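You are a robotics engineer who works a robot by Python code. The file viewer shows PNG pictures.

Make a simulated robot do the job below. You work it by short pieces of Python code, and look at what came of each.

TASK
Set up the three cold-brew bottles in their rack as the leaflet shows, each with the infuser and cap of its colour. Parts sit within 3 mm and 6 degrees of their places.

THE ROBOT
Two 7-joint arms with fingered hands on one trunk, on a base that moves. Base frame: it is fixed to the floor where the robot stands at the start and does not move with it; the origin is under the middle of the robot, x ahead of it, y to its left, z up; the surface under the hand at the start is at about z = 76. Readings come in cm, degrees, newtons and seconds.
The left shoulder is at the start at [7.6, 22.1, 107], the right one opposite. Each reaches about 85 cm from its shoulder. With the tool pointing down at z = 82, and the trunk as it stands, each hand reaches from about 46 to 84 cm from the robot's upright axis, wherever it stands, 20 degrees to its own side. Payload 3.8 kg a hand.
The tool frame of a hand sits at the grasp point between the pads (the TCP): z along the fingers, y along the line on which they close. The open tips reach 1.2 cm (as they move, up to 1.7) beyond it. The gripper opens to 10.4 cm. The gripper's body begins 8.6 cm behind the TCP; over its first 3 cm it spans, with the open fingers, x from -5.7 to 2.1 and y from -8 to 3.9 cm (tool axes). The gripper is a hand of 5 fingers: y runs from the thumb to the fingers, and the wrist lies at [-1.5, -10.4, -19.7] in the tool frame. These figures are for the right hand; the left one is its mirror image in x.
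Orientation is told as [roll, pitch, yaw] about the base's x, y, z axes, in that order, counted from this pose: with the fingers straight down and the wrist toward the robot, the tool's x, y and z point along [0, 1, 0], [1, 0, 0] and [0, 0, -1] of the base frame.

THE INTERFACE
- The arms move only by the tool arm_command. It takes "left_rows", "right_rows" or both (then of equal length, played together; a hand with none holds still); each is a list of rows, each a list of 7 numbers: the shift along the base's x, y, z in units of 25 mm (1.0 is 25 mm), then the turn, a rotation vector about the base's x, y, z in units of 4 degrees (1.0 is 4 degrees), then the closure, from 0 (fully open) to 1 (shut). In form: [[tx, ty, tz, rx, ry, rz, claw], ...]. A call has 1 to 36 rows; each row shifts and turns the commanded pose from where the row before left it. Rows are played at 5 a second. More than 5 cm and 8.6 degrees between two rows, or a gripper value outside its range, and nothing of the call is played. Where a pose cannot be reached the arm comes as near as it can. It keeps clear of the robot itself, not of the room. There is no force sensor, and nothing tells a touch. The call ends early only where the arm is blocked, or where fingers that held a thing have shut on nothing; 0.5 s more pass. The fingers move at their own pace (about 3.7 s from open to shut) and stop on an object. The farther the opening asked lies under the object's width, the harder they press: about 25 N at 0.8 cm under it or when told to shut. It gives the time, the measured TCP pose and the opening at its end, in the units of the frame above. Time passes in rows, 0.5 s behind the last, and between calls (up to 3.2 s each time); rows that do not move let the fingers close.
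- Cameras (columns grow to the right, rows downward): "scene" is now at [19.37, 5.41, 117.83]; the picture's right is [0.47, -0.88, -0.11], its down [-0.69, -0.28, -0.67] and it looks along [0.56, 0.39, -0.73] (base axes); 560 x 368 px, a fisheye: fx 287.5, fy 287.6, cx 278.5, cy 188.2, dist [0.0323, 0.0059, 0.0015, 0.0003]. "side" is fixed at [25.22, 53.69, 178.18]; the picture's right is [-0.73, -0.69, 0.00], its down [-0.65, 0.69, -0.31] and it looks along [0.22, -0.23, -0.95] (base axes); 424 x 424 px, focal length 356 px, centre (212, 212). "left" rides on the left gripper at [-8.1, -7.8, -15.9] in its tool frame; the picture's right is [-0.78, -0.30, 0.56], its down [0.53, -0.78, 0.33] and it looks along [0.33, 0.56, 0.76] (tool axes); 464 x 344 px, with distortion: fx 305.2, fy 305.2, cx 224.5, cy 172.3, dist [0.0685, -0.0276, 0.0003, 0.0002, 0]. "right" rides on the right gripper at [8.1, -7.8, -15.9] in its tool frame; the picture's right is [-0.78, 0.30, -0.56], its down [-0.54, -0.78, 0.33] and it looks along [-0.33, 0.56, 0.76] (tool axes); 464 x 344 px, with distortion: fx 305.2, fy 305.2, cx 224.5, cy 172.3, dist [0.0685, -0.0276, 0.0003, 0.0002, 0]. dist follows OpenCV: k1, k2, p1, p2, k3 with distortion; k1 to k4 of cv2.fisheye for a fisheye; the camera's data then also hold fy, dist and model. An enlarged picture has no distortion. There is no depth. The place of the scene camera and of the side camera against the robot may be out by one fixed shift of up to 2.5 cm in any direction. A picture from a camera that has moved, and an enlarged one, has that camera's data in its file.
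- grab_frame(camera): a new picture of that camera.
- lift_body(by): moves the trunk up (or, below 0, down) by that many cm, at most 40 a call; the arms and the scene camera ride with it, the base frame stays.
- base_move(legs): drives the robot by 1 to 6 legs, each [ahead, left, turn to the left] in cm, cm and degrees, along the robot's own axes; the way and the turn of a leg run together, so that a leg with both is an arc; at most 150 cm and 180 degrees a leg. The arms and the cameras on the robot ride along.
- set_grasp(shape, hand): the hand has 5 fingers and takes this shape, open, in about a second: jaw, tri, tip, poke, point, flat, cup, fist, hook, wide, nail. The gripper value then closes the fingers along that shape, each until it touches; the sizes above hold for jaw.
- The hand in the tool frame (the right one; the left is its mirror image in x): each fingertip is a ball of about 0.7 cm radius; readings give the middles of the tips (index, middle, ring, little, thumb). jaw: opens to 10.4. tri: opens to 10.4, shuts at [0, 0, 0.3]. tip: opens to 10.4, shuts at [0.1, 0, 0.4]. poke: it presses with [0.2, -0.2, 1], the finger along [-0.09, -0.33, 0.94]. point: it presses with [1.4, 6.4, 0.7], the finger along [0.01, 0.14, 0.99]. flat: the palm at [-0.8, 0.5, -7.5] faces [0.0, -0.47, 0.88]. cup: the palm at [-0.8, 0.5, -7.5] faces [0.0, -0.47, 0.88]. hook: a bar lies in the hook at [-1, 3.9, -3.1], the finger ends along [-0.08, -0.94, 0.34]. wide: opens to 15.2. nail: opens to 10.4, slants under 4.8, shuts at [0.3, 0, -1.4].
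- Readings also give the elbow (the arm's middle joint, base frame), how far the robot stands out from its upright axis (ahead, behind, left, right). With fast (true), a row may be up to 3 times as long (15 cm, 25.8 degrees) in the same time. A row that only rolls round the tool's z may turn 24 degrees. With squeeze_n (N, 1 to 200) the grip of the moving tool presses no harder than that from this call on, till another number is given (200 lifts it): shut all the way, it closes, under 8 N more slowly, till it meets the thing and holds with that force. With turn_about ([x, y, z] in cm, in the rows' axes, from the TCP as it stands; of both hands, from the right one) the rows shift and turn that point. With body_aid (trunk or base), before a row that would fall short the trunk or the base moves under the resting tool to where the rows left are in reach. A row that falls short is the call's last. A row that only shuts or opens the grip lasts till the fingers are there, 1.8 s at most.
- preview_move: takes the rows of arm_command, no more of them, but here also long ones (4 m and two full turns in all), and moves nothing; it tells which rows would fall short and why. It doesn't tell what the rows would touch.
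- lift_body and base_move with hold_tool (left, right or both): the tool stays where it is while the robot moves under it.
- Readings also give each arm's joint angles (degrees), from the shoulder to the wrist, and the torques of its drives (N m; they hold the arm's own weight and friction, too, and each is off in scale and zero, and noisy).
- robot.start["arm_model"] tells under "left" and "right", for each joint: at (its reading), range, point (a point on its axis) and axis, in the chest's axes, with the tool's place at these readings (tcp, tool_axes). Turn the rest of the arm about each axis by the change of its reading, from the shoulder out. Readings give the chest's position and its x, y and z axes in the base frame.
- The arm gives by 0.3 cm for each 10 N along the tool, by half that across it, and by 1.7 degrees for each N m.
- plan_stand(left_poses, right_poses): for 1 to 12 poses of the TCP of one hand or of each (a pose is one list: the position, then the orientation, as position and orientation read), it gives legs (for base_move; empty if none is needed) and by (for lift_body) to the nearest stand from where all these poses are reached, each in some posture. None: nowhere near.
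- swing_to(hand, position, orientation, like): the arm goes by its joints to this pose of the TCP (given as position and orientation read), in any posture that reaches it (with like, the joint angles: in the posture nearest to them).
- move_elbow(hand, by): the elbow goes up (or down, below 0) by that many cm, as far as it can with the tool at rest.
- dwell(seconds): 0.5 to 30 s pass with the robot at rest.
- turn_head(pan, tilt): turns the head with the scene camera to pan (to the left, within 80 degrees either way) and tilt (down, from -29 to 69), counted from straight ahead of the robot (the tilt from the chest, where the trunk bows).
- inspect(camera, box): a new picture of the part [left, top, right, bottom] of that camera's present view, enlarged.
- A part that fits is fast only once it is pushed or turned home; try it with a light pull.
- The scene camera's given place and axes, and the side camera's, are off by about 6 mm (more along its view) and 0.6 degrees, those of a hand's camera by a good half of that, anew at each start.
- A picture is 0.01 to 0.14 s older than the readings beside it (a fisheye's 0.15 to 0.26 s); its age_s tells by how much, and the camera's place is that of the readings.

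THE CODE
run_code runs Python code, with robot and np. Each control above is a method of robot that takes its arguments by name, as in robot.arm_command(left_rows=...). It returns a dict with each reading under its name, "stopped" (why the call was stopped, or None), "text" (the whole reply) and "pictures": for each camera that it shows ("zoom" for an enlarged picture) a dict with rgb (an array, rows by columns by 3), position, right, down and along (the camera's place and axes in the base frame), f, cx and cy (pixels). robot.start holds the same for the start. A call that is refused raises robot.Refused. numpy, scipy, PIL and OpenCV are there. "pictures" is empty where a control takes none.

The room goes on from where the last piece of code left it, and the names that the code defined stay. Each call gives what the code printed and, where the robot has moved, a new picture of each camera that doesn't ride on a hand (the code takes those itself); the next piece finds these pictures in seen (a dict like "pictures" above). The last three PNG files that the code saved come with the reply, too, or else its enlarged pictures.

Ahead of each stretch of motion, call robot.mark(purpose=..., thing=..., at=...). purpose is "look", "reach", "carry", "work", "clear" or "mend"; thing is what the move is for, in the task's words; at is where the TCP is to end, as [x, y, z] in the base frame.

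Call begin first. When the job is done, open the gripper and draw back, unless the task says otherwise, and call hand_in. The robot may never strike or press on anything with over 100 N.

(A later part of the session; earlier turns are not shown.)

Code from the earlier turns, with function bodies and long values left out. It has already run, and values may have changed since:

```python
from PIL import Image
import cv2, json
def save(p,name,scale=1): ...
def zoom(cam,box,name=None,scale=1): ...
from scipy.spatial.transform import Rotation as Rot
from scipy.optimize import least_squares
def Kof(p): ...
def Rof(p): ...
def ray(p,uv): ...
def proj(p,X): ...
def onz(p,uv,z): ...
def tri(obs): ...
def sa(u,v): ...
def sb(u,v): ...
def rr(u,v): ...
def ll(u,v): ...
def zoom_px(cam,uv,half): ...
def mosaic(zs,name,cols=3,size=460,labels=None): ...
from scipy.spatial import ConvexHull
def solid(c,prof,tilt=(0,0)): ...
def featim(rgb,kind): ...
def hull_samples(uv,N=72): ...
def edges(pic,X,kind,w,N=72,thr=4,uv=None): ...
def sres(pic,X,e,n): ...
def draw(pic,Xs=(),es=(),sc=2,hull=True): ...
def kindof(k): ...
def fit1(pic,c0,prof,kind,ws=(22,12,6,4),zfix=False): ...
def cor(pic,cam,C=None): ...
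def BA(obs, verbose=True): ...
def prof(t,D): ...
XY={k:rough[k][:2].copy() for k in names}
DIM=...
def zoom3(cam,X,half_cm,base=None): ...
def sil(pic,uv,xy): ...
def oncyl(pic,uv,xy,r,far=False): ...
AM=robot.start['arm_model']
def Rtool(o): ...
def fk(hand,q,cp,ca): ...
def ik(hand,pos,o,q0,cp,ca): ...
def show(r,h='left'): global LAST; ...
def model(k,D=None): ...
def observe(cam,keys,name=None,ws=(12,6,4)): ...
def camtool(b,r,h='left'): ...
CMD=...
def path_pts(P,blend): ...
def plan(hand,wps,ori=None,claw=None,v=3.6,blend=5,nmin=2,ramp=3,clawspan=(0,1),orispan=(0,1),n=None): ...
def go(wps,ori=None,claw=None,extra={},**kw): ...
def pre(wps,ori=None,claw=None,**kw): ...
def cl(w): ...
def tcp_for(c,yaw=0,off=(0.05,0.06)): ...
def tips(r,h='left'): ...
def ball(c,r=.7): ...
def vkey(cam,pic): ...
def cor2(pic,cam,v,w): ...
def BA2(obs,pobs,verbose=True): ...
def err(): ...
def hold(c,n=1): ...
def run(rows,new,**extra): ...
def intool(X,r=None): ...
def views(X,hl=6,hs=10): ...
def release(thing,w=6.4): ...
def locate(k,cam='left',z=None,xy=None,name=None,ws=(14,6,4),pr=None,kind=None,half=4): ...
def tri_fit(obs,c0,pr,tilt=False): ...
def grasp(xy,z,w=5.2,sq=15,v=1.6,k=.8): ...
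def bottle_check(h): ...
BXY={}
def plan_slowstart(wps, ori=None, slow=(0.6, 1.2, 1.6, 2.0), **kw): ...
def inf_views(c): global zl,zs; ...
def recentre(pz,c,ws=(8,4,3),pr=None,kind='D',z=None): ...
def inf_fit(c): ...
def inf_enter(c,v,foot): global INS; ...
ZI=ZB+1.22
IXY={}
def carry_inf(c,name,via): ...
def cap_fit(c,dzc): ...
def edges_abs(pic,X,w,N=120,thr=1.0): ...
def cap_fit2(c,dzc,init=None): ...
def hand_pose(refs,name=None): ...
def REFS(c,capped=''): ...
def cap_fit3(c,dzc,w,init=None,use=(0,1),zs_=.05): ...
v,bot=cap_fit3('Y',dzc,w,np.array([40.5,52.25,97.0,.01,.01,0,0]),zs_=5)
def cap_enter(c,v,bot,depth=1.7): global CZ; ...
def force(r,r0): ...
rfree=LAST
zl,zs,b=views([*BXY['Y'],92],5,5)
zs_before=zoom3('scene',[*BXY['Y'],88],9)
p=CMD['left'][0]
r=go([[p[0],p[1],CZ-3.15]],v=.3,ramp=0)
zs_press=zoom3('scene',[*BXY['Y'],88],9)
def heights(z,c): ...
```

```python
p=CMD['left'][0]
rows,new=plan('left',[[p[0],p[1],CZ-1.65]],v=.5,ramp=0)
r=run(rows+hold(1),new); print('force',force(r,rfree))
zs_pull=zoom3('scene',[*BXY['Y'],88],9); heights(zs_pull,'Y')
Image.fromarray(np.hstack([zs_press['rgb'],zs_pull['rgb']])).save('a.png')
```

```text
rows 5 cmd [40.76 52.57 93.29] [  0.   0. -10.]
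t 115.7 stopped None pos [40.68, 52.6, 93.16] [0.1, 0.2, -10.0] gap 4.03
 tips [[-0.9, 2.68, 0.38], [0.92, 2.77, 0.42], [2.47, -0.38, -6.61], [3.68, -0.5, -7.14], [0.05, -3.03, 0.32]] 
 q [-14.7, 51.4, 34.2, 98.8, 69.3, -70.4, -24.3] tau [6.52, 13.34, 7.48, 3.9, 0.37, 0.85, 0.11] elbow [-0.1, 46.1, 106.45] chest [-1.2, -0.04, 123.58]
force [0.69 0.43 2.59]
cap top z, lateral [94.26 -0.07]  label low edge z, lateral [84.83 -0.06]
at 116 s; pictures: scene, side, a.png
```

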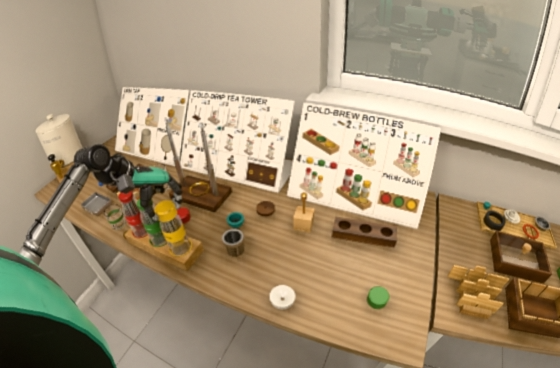

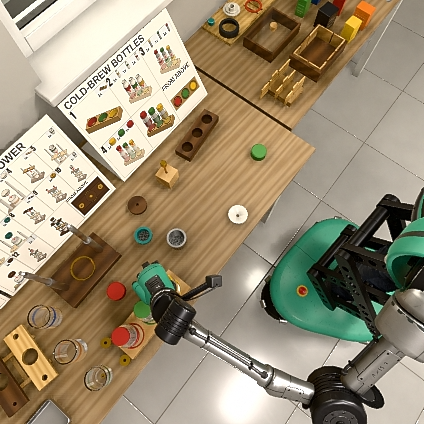

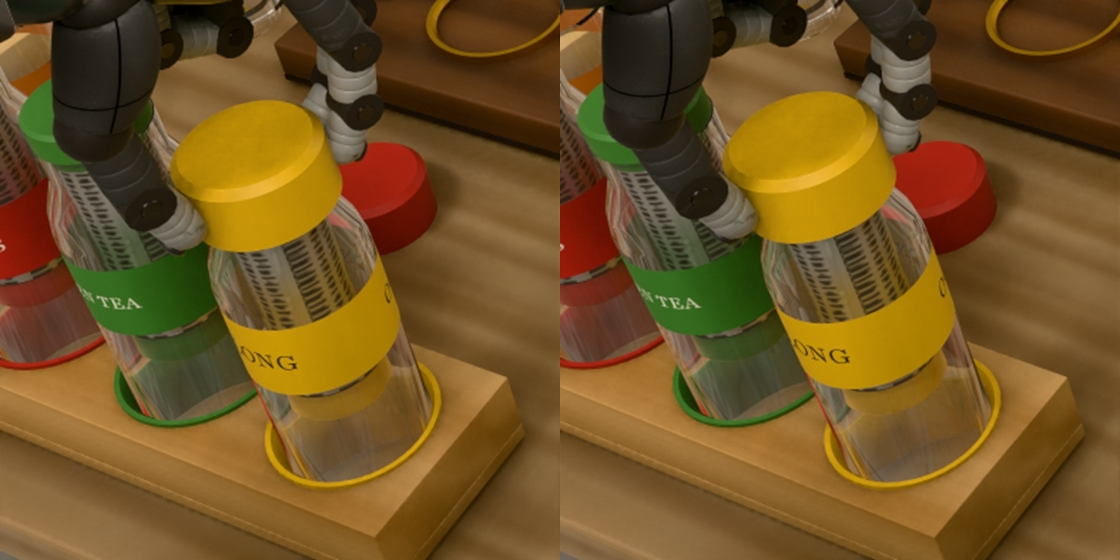

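```python
p=CMD['left'][0]
r=go([[p[0]+.02,p[1],CZ-2.3]],v=.35,ramp=0); print('force',force(r,rfree))
release('yellow cap',7.2)
robot.mark(purpose='reach',thing='green cap',at=[51.4,2.2,77.6])
p=CMD['left'][0]; tg=np.r_[XY['cG']+[.28,0],81.3]
r=go([[p[0],p[1],98.5],[43.5,40,98],[tg[0],tg[1],88],tg],blend=[3,6,5],v=4)
xy,oi=locate('cG',name='a.png')
CAPS={}; ZC=93.75
a,oa=locate('cY','side',ZC,BXY['Y'],'b.png',half=5); _,ob=locate('cY','scene',ZC,BXY['Y'],'c.png',half=5)
s=tri_fit([oa,ob],[*a,ZC],prof('c',DIM),tilt=True); CAPS['Y']=s[:3]; print('off pocket',s[:2]-XY['hY'])
```

```text
rows 2 cmd [40.78 52.57 92.64] [  0.   0. -10.]
t 116.4 stopped None pos [40.59, 52.56, 92.97] [0.1, -0.1, -10.0] gap 3.99
 tips [[-0.9, 2.68, 0.38], [0.92, 2.77, 0.42], [2.47, -0.38, -6.61], [3.68, -0.5, -7.14], [0.05, -3.03, 0.32]] 
 q [-14.6, 51.2, 33.7, 98.4, 69.2, -69.8, -24.6] tau [5.28, 11.31, 5.66, 2.96, -0.05, 0.63, 0.01] elbow [-0.04, 45.88, 106.32] chest [-1.23, -0.07, 123.59]
force [ 3.21  0.19 -3.33]
rows 1 cmd [40.78 52.57 92.64] [  0.   0. -10.]
t 118.1 stopped None pos [40.63, 52.6, 92.68] [0.1, 0.0, -10.0] gap 7.17
 tips [[-0.89, 4.32, 0.38], [0.78, 4.3, 0.42], [2.44, -0.6, -5.61], [3.71, -0.81, -6.14], [-0.05, -4.45, 0.29]] 
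 q [-14.6, 51.1, 33.6, 98.3, 69.1, -69.8, -24.7] tau [5.43, 12.57, 6.6, 3.78, 0.19, 0.62, 0.06] elbow [-0.04, 45.88, 106.32] chest [-1.23, -0.07, 123.59]
rows 19 cmd [51.71  2.24 81.3 ] [  0.   0. -10.]
t 122.4 stopped None pos [51.43, 2.2, 81.34] [0.0, 0.1, -10.1] gap 7.11
 tips [[-0.89, 4.32, 0.38], [0.78, 4.3, 0.42], [2.54, -0.69, -5.5], [3.71, -0.81, -6.14], [0.04, -4.33, 0.29]] 
 q [28.8, 14.3, -44.7, 91.3, 6.6, -69.2, 36.3] tau [12.1, -2.46, 3.44, 5.73, -0.57, 0.63, 0.1] elbow [17.06, 27.39, 98.47] chest [-1.22, -0.09, 123.59]
cG left xy [51.42  2.19] bias 0.8 n 71 d [-0.01 -0.05]
cY side xy [40.51 52.41] bias 1.8 n 72 d [-0.03  0.05]
cY scene xy [40.48 52.43] bias 2.1 n 63 d [-0.07  0.06]
fit [40.5  52.41 93.75] tilt [ 0.27 -0.15] bias [1.85 1.91]
off pocket [-0.05 -0.07]
at 122 s; pictures: scene, side, a.png, b.png, c.png
```

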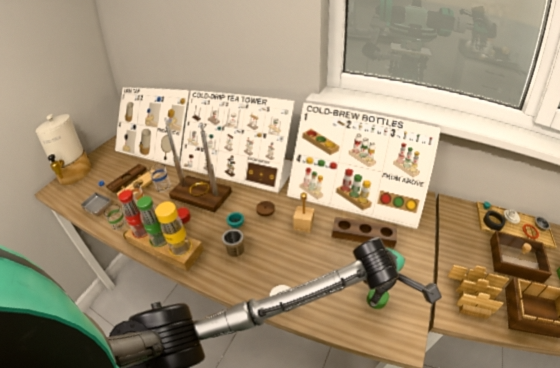

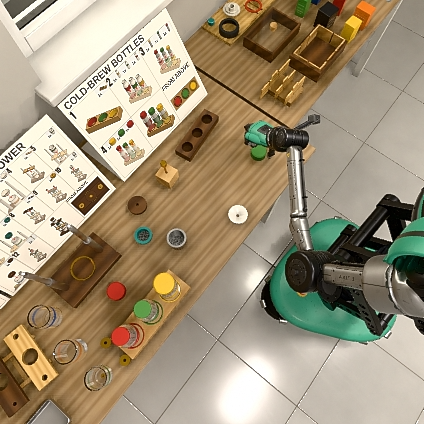

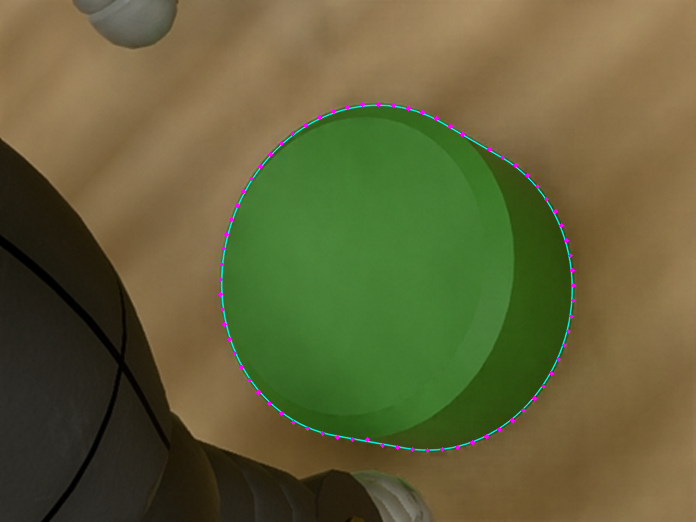

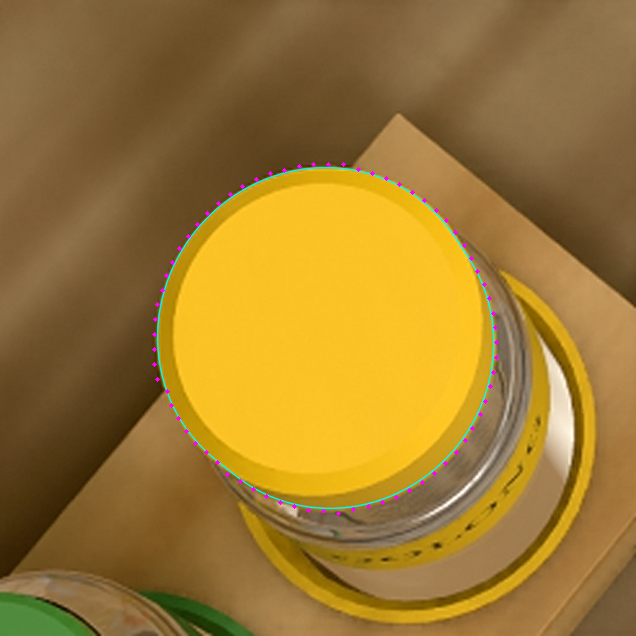

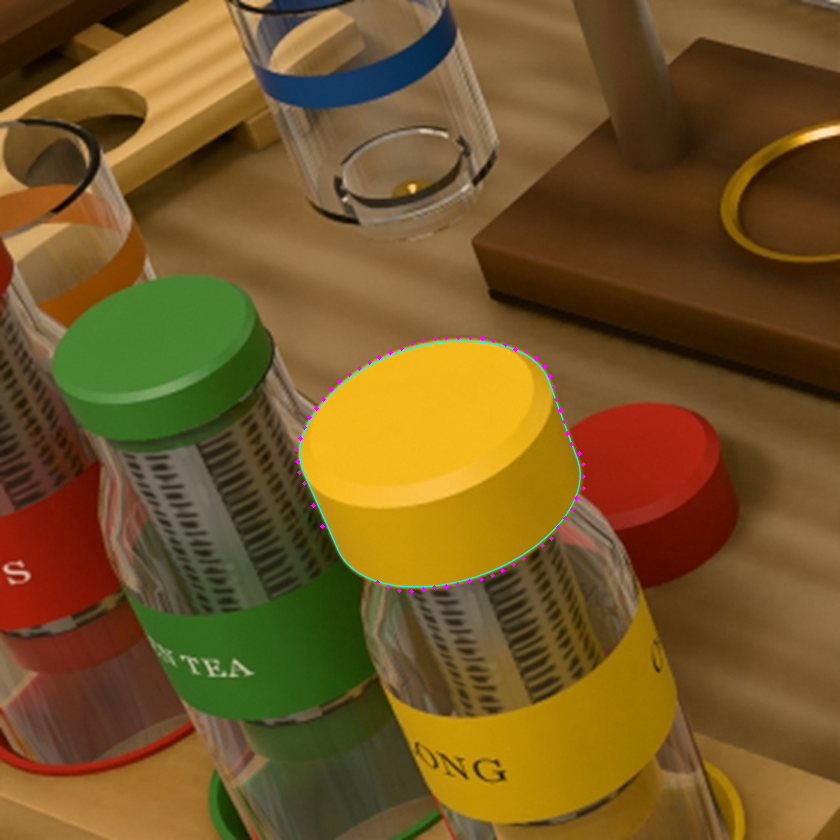

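```python
r=grasp(xy+[.02,0],77.6,w=6.1,sq=20,k=1)
assert 3.8<r['left_finger_gap']<5.1 and r['stopped'] is None
dzc=DIM['zc']-r['left_position'][2]; print('cap top above TCP',dzc)
robot.mark(purpose='carry',thing='green cap',at=[39.9,60.0,92.9])
p=CMD['left'][0]; tg=np.r_[(IXY['G']+BXY['G'])/2+[.25,.12],ZI+1.0+2.5-dzc-.1]
rows,new=plan('left',[[p[0],p[1],88],[44,38,99],[tg[0],tg[1],99],tg],blend=[6,10,2.5],v=3.8)
r=run(rows+hold(1,2),new)
w=hand_pose(REFS('G','Y'))
v,bot=cap_fit3('G',dzc,w,zs_=5)
```

```text
rows 5 cmd [51.72  2.24 77.56] [  0.   0. -10.]
t 125.1 stopped None pos [51.53, 2.18, 77.64] [0.0, 0.0, -10.1] gap 3.95
 tips [[-0.92, 2.79, 0.41], [0.85, 2.83, 0.45], [2.5, -0.68, -6.0], [3.58, -0.82, -6.6], [-0.07, -2.97, 0.29]] 
 q [27.5, 13.3, -45.5, 85.6, 4.7, -63.2, 37.0] tau [11.35, -2.25, 3.56, 6.12, -0.46, 0.52, 0.05] elbow [16.17, 26.69, 97.4] chest [-1.22, -0.08, 123.59]
cap top above TCP 0.7999650015079851
rows 24 cmd [40.16 60.12 96.02] [  0.   0. -10.]
t 130.2 stopped None pos [39.96, 60.19, 96.07] [0.0, 0.1, -10.1] gap 3.88
 tips [[-0.92, 2.79, 0.41], [0.85, 2.83, 0.45], [2.48, -0.47, -6.53], [3.68, -0.47, -7.01], [0.04, -3.04, 0.31]] 
 q [-9.7, 57.3, 37.0, 84.2, 75.9, -74.4, -35.2] tau [6.43, 14.92, 6.75, 3.36, 0.36, 0.59, 0.07] elbow [1.64, 47.43, 108.94] chest [-1.23, -0.06, 123.6]
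T [57.82 46.7  78.12] seen off [-0.01 -0.05] 72
W [49.28 40.95 81.44] seen off [-0.02 -0.02] 72
R [51.56 62.96 78.44] seen off [ 0.   -0.02] 30
Y [40.55 52.48 79.71] seen off [-0.02  0.01] 51
Y [40.5  52.41 93.75] seen off [0.05 0.05] 72
G [39.89 60.03 79.71] seen off [0.   0.03] 47
R [39.22 67.57 79.71] seen off [0.01 0.03] 45
R [39.1  67.55 93.42] seen off [0.06 0.12] 40
view corr [-0.06 -0.12 -0.1  -0.02 -0.24 -0.07]
pic tcp [ -8.24  -7.77 -15.95] 0.177 0.024
cap top [39.85 60.04 96.95] tilt [0.47 0.25] cam [0.02 0.07] mouth off [-0.04  0.04] above head 1.03
[(0, 'sil', 71, 0.5, 0.5), (0, 'top', 42, -0.9, 0.4), (0, 'ch', 32, 0.2, 0.5), (0, 'head', 39, 0.8, 0.6), (1, 'sil', 106, 0.8, 0.7), (1, 'top', 44, -0.5, 0.2), (1, 'ch', 37, 0.5, 0.1), (1, 'head', 68, -0.1, 1.0)]
at 130 s; pictures: scene, side, a.png, b.png
```

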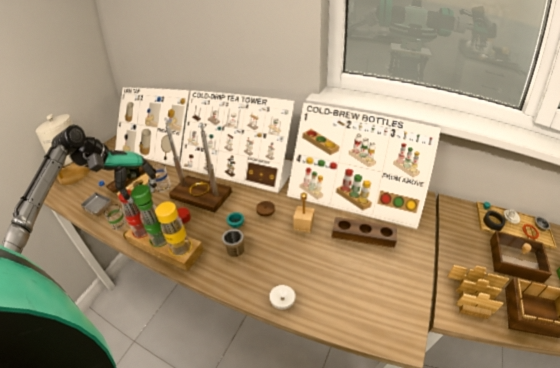

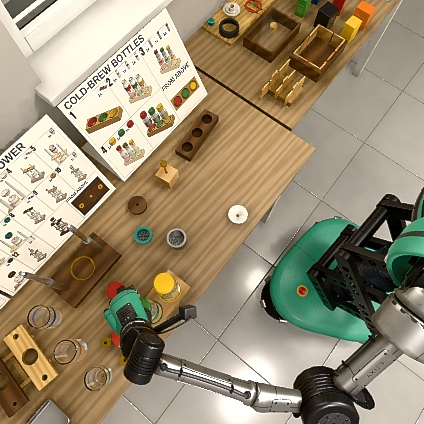

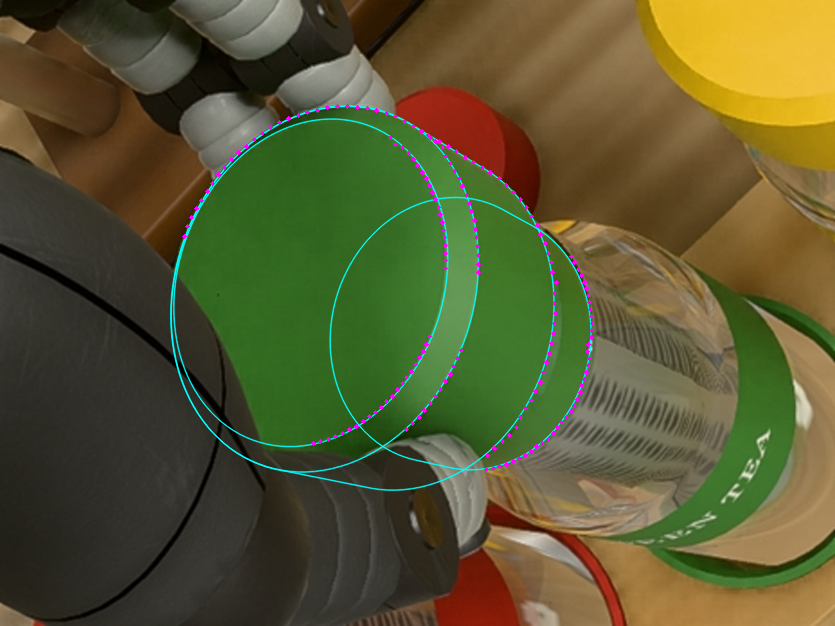

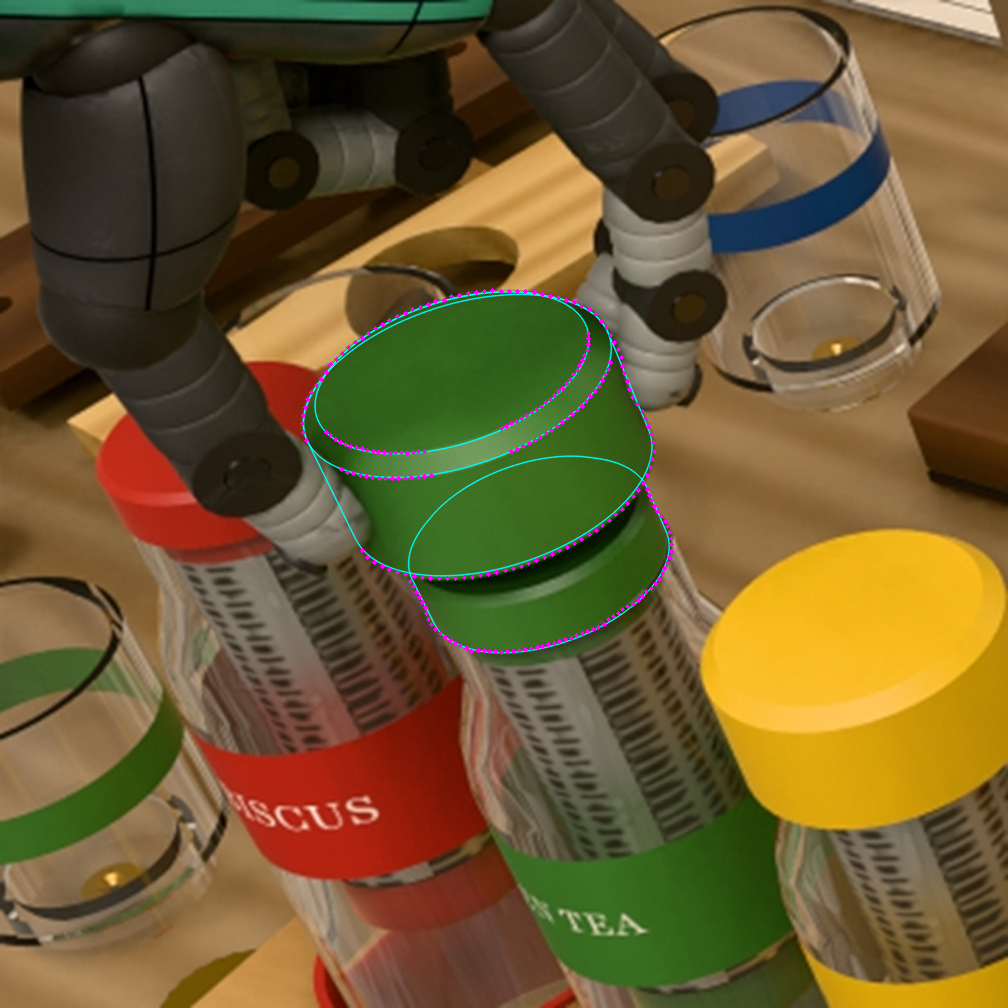

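```python
def cap_on(c,name,v,bot):
    global rfree
    rfree=LAST; e0=err()
    r=cap_enter(c,v,bot,depth=.7); F=force(r,rfree); print('force',F,err()-e0)
    assert F[2]>-4 and (err()-e0)[2]<.3
    p=CMD['left'][0]; robot.mark(purpose='work',thing=name+' cap',at=[float(BXY[c][0]),float(BXY[c][1]),92.8])
    r=go([[p[0],p[1],CZ-3.1]],v=.5,ramp=1); print('force',force(r,rfree))
    z=zoom3('scene',[*BXY[c],88],9); heights(z,c); return z
zs_press=cap_on('G','green',v,bot); save(zs_press,'a.png',1.3)
```

```text
rows 5 cmd [40.22 60.05 94.29] [  0.   0. -10.]
t 131.6 stopped None pos [39.98, 60.11, 94.44] [0.0, 0.1, -10.1] gap 3.88
 tips [[-0.92, 2.79, 0.41], [0.85, 2.83, 0.45], [2.48, -0.47, -6.53], [3.68, -0.47, -7.01], [0.04, -3.04, 0.31]] 
 q [-9.4, 56.2, 35.5, 83.3, 75.4, -72.6, -36.3] tau [6.39, 13.96, 6.52, 3.73, 0.33, 0.62, 0.02] elbow [1.91, 47.46, 108.28] chest [-1.23, -0.06, 123.6]
force [ 1.11 -1.01 -1.08] [-0.05 -0.02  0.1 ]
rows 6 cmd [40.22 60.05 91.89] [  0.   0. -10.]
t 133.1 stopped None pos [40.11, 59.96, 92.92] [0.4, -0.4, -10.0] gap 3.88
 tips [[-0.92, 2.79, 0.41], [0.87, 2.62, 0.38], [2.48, -0.47, -6.53], [3.68, -0.47, -7.01], [0.04, -3.04, 0.31]] 
 q [-9.0, 55.0, 34.1, 82.3, 74.8, -70.7, -37.6] tau [1.23, 8.74, 1.56, 1.24, -0.31, -0.13, 0.0] elbow [1.69, 47.12, 107.98] chest [-1.39, -0.27, 123.59]
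force [  1.88  -2.31 -14.56]
cap top z, lateral [93.74  0.07]  label low edge z, lateral [84.29  0.09]
at 133 s; pictures: scene, side, a.png
```

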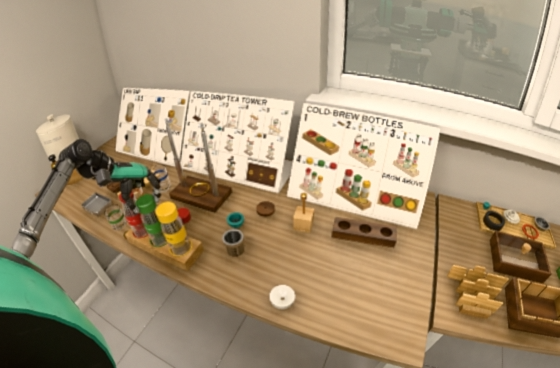

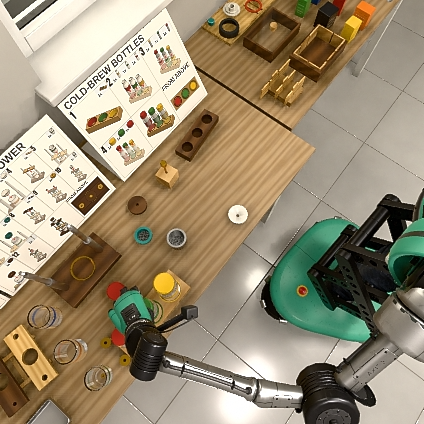

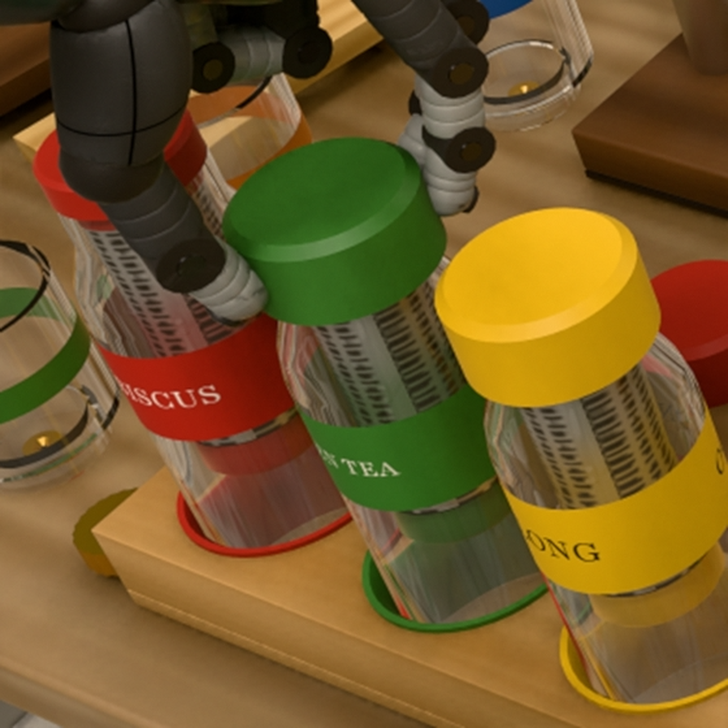

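```python
def pull(c):
    p=CMD['left'][0]
    rows,new=plan('left',[[p[0],p[1],CZ-1.7]],v=.5,ramp=0)
    r=run(rows+hold(1),new); print('force',force(r,rfree))
    z=zoom3('scene',[*BXY[c],88],9); heights(z,c)
    Image.fromarray(np.hstack([zs_press['rgb'],z['rgb']])).save('a.png')
pull('G')
RB=LAST
Wc=np.array(LAST['left_position'])+[-8,-3,13]
zA=zoom3('scene',Wc,19); zB=zoom3('side',Wc,17); save(zA,'b.png',2); save(zB,'c.png',2.5)
```

```text
rows 4 cmd [40.22 60.05 93.29] [  0.   0. -10.]
t 133.9 stopped None pos [40.11, 60.11, 93.26] [-0.1, 0.1, -10.0] gap 3.85
 tips [[-0.92, 2.79, 0.41], [0.85, 2.84, 0.43], [2.48, -0.47, -6.53], [3.68, -0.47, -7.01], [0.04, -3.04, 0.31]] 
 q [-9.3, 55.4, 34.7, 82.9, 74.9, -71.7, -36.9] tau [6.89, 15.68, 7.67, 4.22, 0.56, 0.62, 0.07] elbow [1.96, 46.83, 107.81] chest [-1.12, 0.09, 123.57]
force [-1.58 -0.89  3.06]
cap top z, lateral [93.74  0.11]  label low edge z, lateral [84.29  0.13]
at 134 s; pictures: scene, side, a.png, b.png, c.png
```

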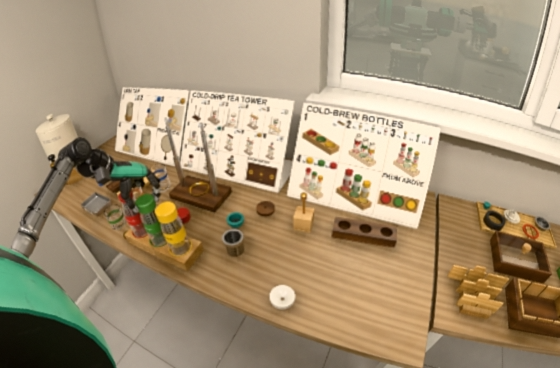

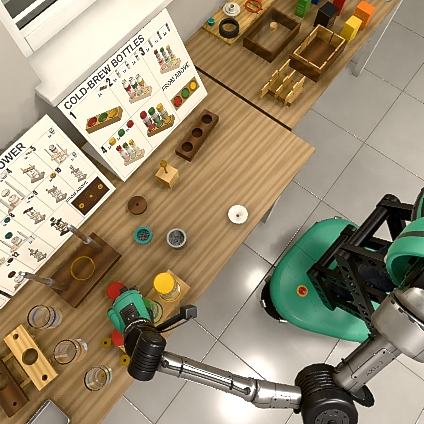

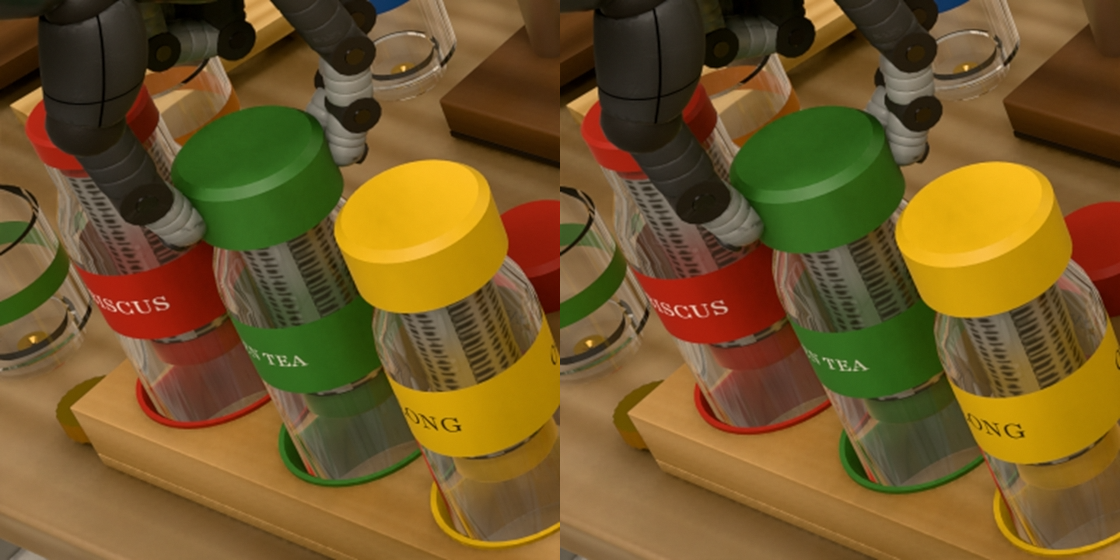

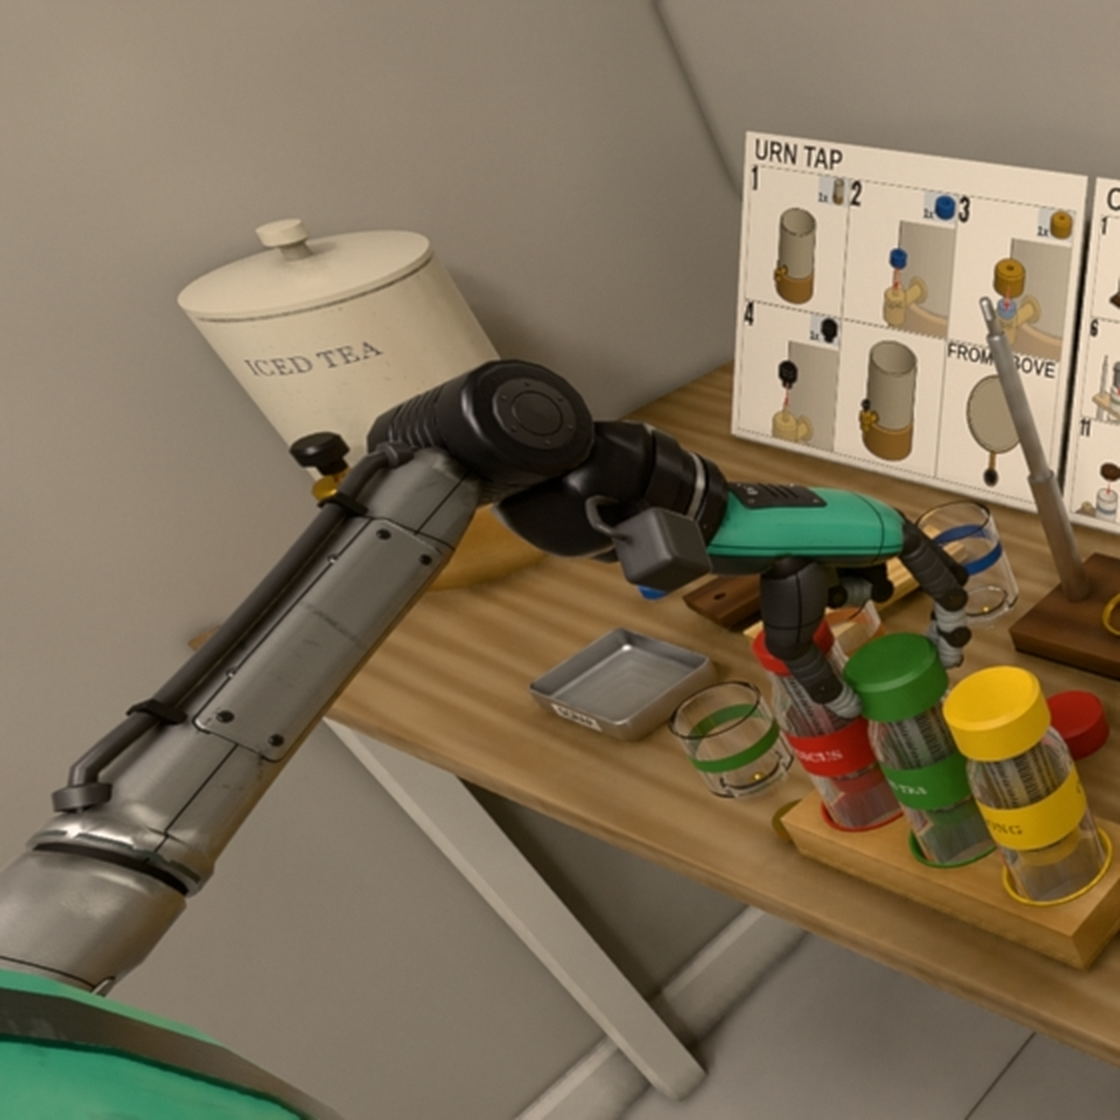

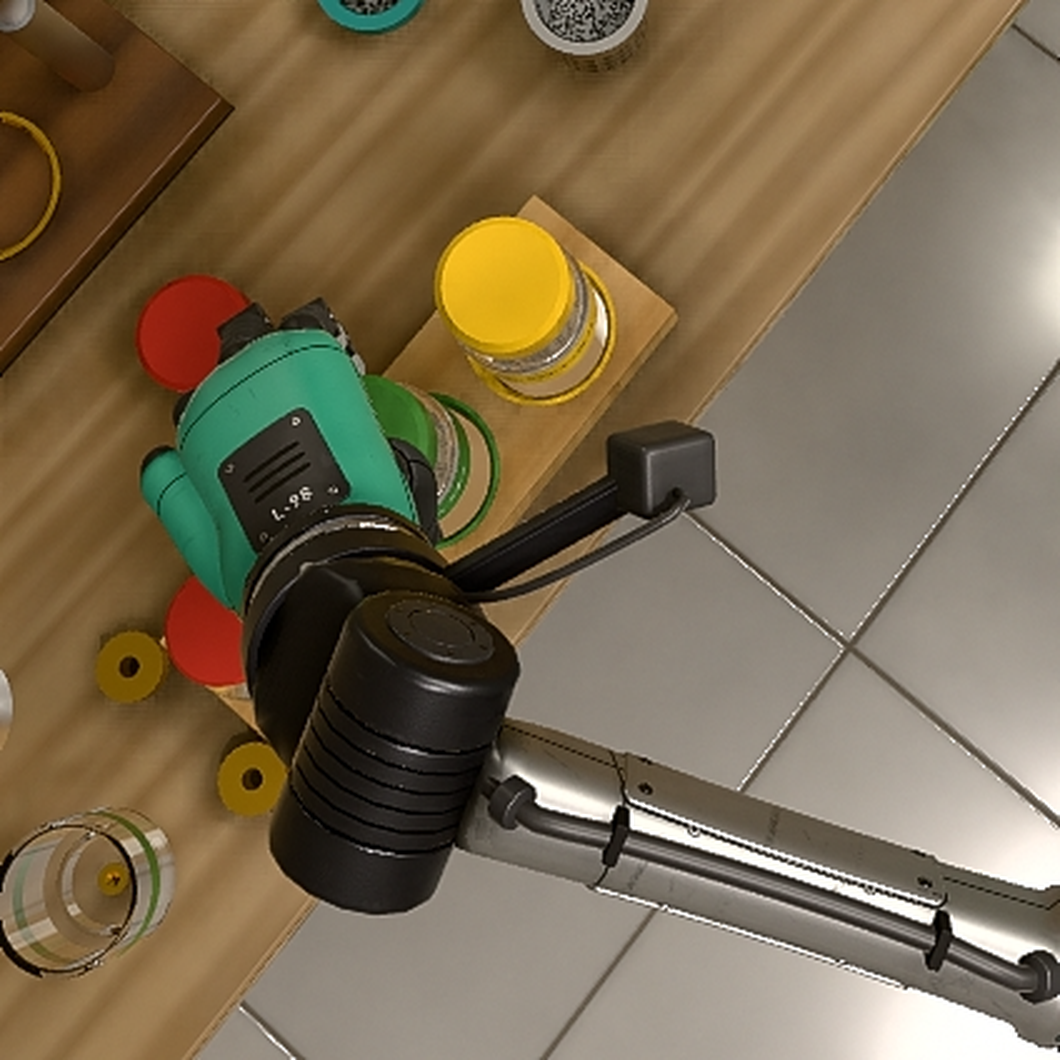

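```python
zn=zoom3('scene',[*BXY['G'],88],9)
for z in (zs_press,zn):
    print(z['position'],z['along'],z['f']); heights(z,'G'); heights(z,'Y')
w=hand_pose(REFS('G','Y'))
```

```text
[ 12.21   5.24 136.1 ] [ 0.68  0.39 -0.62] 1928.4
cap top z, lateral [93.74  0.07]  label low edge z, lateral [84.29  0.09]
cap top z, lateral [93.75 -0.11]  label low edge z, lateral [84.32 -0.04]
[ 12.47   5.46 136.03] [ 0.67  0.39 -0.63] 1952.4
cap top z, lateral [93.74  0.11]  label low edge z, lateral [84.29  0.13]
cap top z, lateral [93.75 -0.09]  label low edge z, lateral [84.34 -0.03]
T [57.82 46.7  78.12] seen off [ 0.12 -0.05] 72
W [49.28 40.95 81.44] seen off [ 0.1  -0.04] 72
R [51.56 62.96 78.44] seen off [ 0.07 -0.  ] 24
Y [40.55 52.48 79.71] seen off [0.05 0.01] 44
Y [40.5  52.41 93.75] seen off [0.14 0.07] 72
G [39.89 60.03 79.71] seen off [0.06 0.03] 47
R [39.22 67.57 79.71] seen off [0.05 0.03] 35
R [39.1  67.55 93.42] seen off [0.11 0.17] 45
view corr [-0.12 -0.17 -0.14 -0.04 -0.32  0.06]
at 134 s; pictures: 449_zoom.png, 450_zoom.png, 451_zoom.png
```

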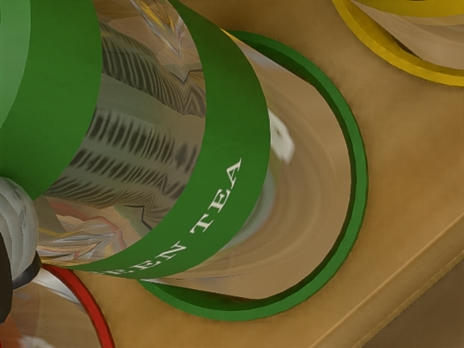

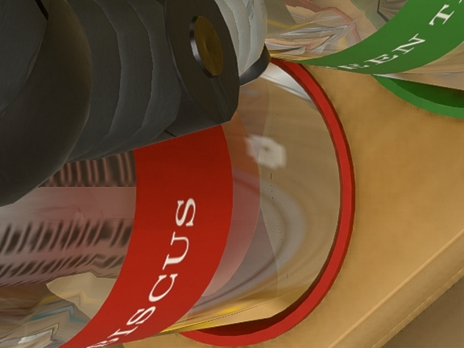

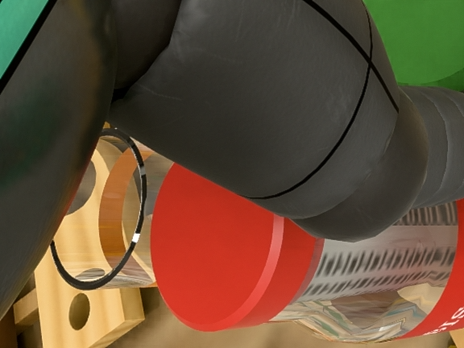

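```python
r=robot.dwell(seconds=0.5); show(r); print(force(r,rfree))
zn=zoom3('scene',[*BXY['G'],88],9); heights(zn,'G'); heights(zn,'Y')
Image.fromarray(np.hstack([zs_press['rgb'],zn['rgb']])).save('a.png')
```

```text
t 134.4 stopped None pos [40.07, 60.09, 93.31] [0.0, 0.1, -10.0] gap 3.85
 tips [[-0.92, 2.79, 0.41], [0.85, 2.84, 0.43], [2.48, -0.47, -6.53], [3.68, -0.47, -7.01], [0.04, -3.04, 0.31]] 
 q [-9.2, 55.4, 34.7, 82.9, 75.0, -71.7, -36.9] tau [7.02, 15.71, 7.29, 4.07, 0.55, 0.71, 0.1] elbow [1.96, 46.83, 107.81] chest [-1.14, 0.08, 123.58]
[-0.38 -0.61  2.22]
cap top z, lateral [94.02  0.11]  label low edge z, lateral [84.58  0.1 ]
cap top z, lateral [93.77 -0.  ]  label low edge z, lateral [84.32 -0.04]
at 134 s; pictures: scene, side, a.png
```

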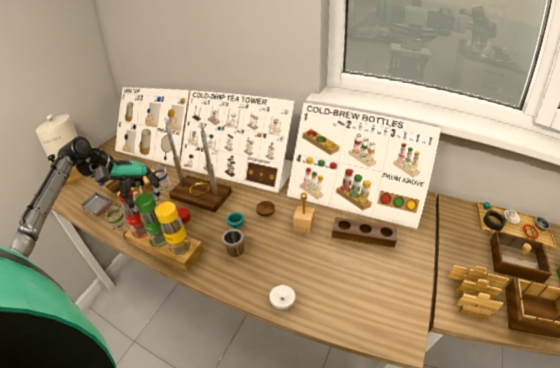

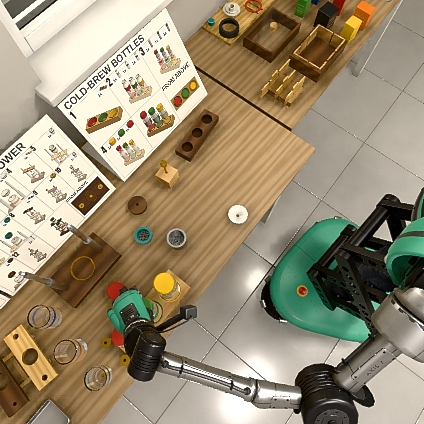

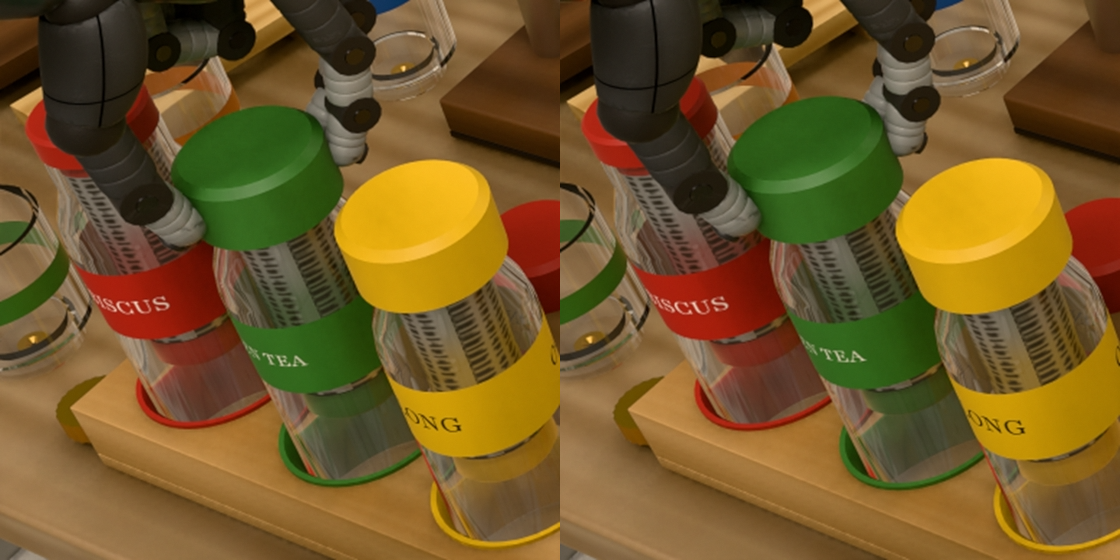

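```python
def fk_full(q,cp,ca):
    m=AM['left']; R=np.eye(3); t=np.zeros(3); pts=[]; ax=[]
    for i in range(7):
        a=np.array(m['axis'][i]); p=np.array(m['point'][i]); pts.append(R@p+t); ax.append(R@a)
        Ri=Rot.from_rotvec(a/np.linalg.norm(a)*np.radians(q[i]-m['at'][i])).as_matrix()
        t=R@(p-Ri@p)+t; R=R@Ri
    C=np.array(ca).T
    return C@(R@np.array(m['tcp'])+t)+cp, C@R@np.array(m['tool_axes']).T, np.array(pts)@C.T+cp, np.array(ax)@C.T
Wt=np.array([1.5,-10.4,-19.7]); at=np.array([0,.6018,.7986])
def seg(a,b,r,n=None):
    a,b=np.array(a,float),np.array(b,float); n=n or max(2,int(np.linalg.norm(b-a)/1.0)+1)
    return np.c_[np.linspace(a,b,n),np.full(n,r)]
camc=np.array([-8.1,-7.8,-15.9])-1.5*np.array([.33,.56,.76])
def hand_spheres(gap=7):
    h=gap/2+.7; ex=np.array([1.,0,0])
    P={'flange':seg(Wt+5.5*at,Wt+8.5*at,3.3),'palm':np.vstack([seg(Wt+10.5*at+ex*dx,Wt+16.5*at+ex*dx,1.8) for dx in(-1.9,0,1.3,2.7)]),
       'cam':np.vstack([seg(camc,camc,2.2),seg(camc,Wt+6.5*at,1.3)]),
       'thumb':np.vstack([seg([0,-3.2,-9],[0,-h-.6,-4.5],1.6),seg([0,-h-.6,-4.5],[0,-h,.3],1.0)]),
       'fing':np.vstack([np.vstack([seg([x,1,-5],[x,h+.3,-2.5],1.1),seg([x,h+.3,-2.5],[x,h,.4],.85)]) for x in(-.9,.9)]+[seg([x,2.8,-3.5],[x,-.5,-4],1.3) for x in (2.6,4.3)])}
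    return P
def arm_spheres(q,cp,ca,gap=7):
    p,R,pts,ax=fk_full(q,cp,ca); out={}
    for k,s in hand_spheres(gap).items(): out[k]=np.c_[s[:,:3]@R.T+p,s[:,3]]
    W=pts[5]; out['j6']=seg(W-ax[5]*3.3,W+ax[5]*3.3,3.1); out['fore']=np.vstack([seg(W,pts[4],2.9),seg(pts[4],pts[4]+ax[4]*8,4)]); out['elbow']=seg(pts[3]-ax[3]*2,pts[3]+ax[3]*2,5.5)
    a=R@at; s=np.cross(ax[5],a); out['br']=seg(W+a*4+s*BRS,W+a*4+s*BRS,3.0)
    return out
BRS=2.5
cp=np.array(RB['chest position']); ca=RB['chest axes']; SP=arm_spheres(np.array(RB['left_joint angles']),cp,ca,4)
def draw_sph(pz,SP,sc):
    im=cv2.resize(pz['rgb'],None,fx=sc,fy=sc,interpolation=cv2.INTER_CUBIC); im=(255*(im/255.)**.6).astype(np.uint8)
    for k,s in SP.items():
        m=np.zeros(im.shape[:2],np.uint8)
        for c in s:
            uv=proj(pz,ball(c[:3],c[3])[::5])*sc; cv2.fillConvexPoly(m,np.round(uv[ConvexHull(uv).vertices]).astype(np.int32),255)
        cv2.drawContours(im,cv2.findContours(m,cv2.RETR_LIST,cv2.CHAIN_APPROX_NONE)[0],-1,(255,0,255) if k=='br' else (0,255,255),1)
    return im
Image.fromarray(draw_sph(cor(zA,'scene'),SP,2)).save('a.png'); Image.fromarray(draw_sph(cor(zB,'side'),SP,2.5)).save('b.png')
zP=zoom3('scene',[61,64,89],17); zQ=zoom('side',[0,200,150,350])
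Image.fromarray(np.hstack([cv2.resize(zP['rgb'],(840,840)),cv2.resize(zQ['rgb'],(840,840))])).save('c.png')
```

```text
at 134 s; pictures: a.png, b.png, c.png
```

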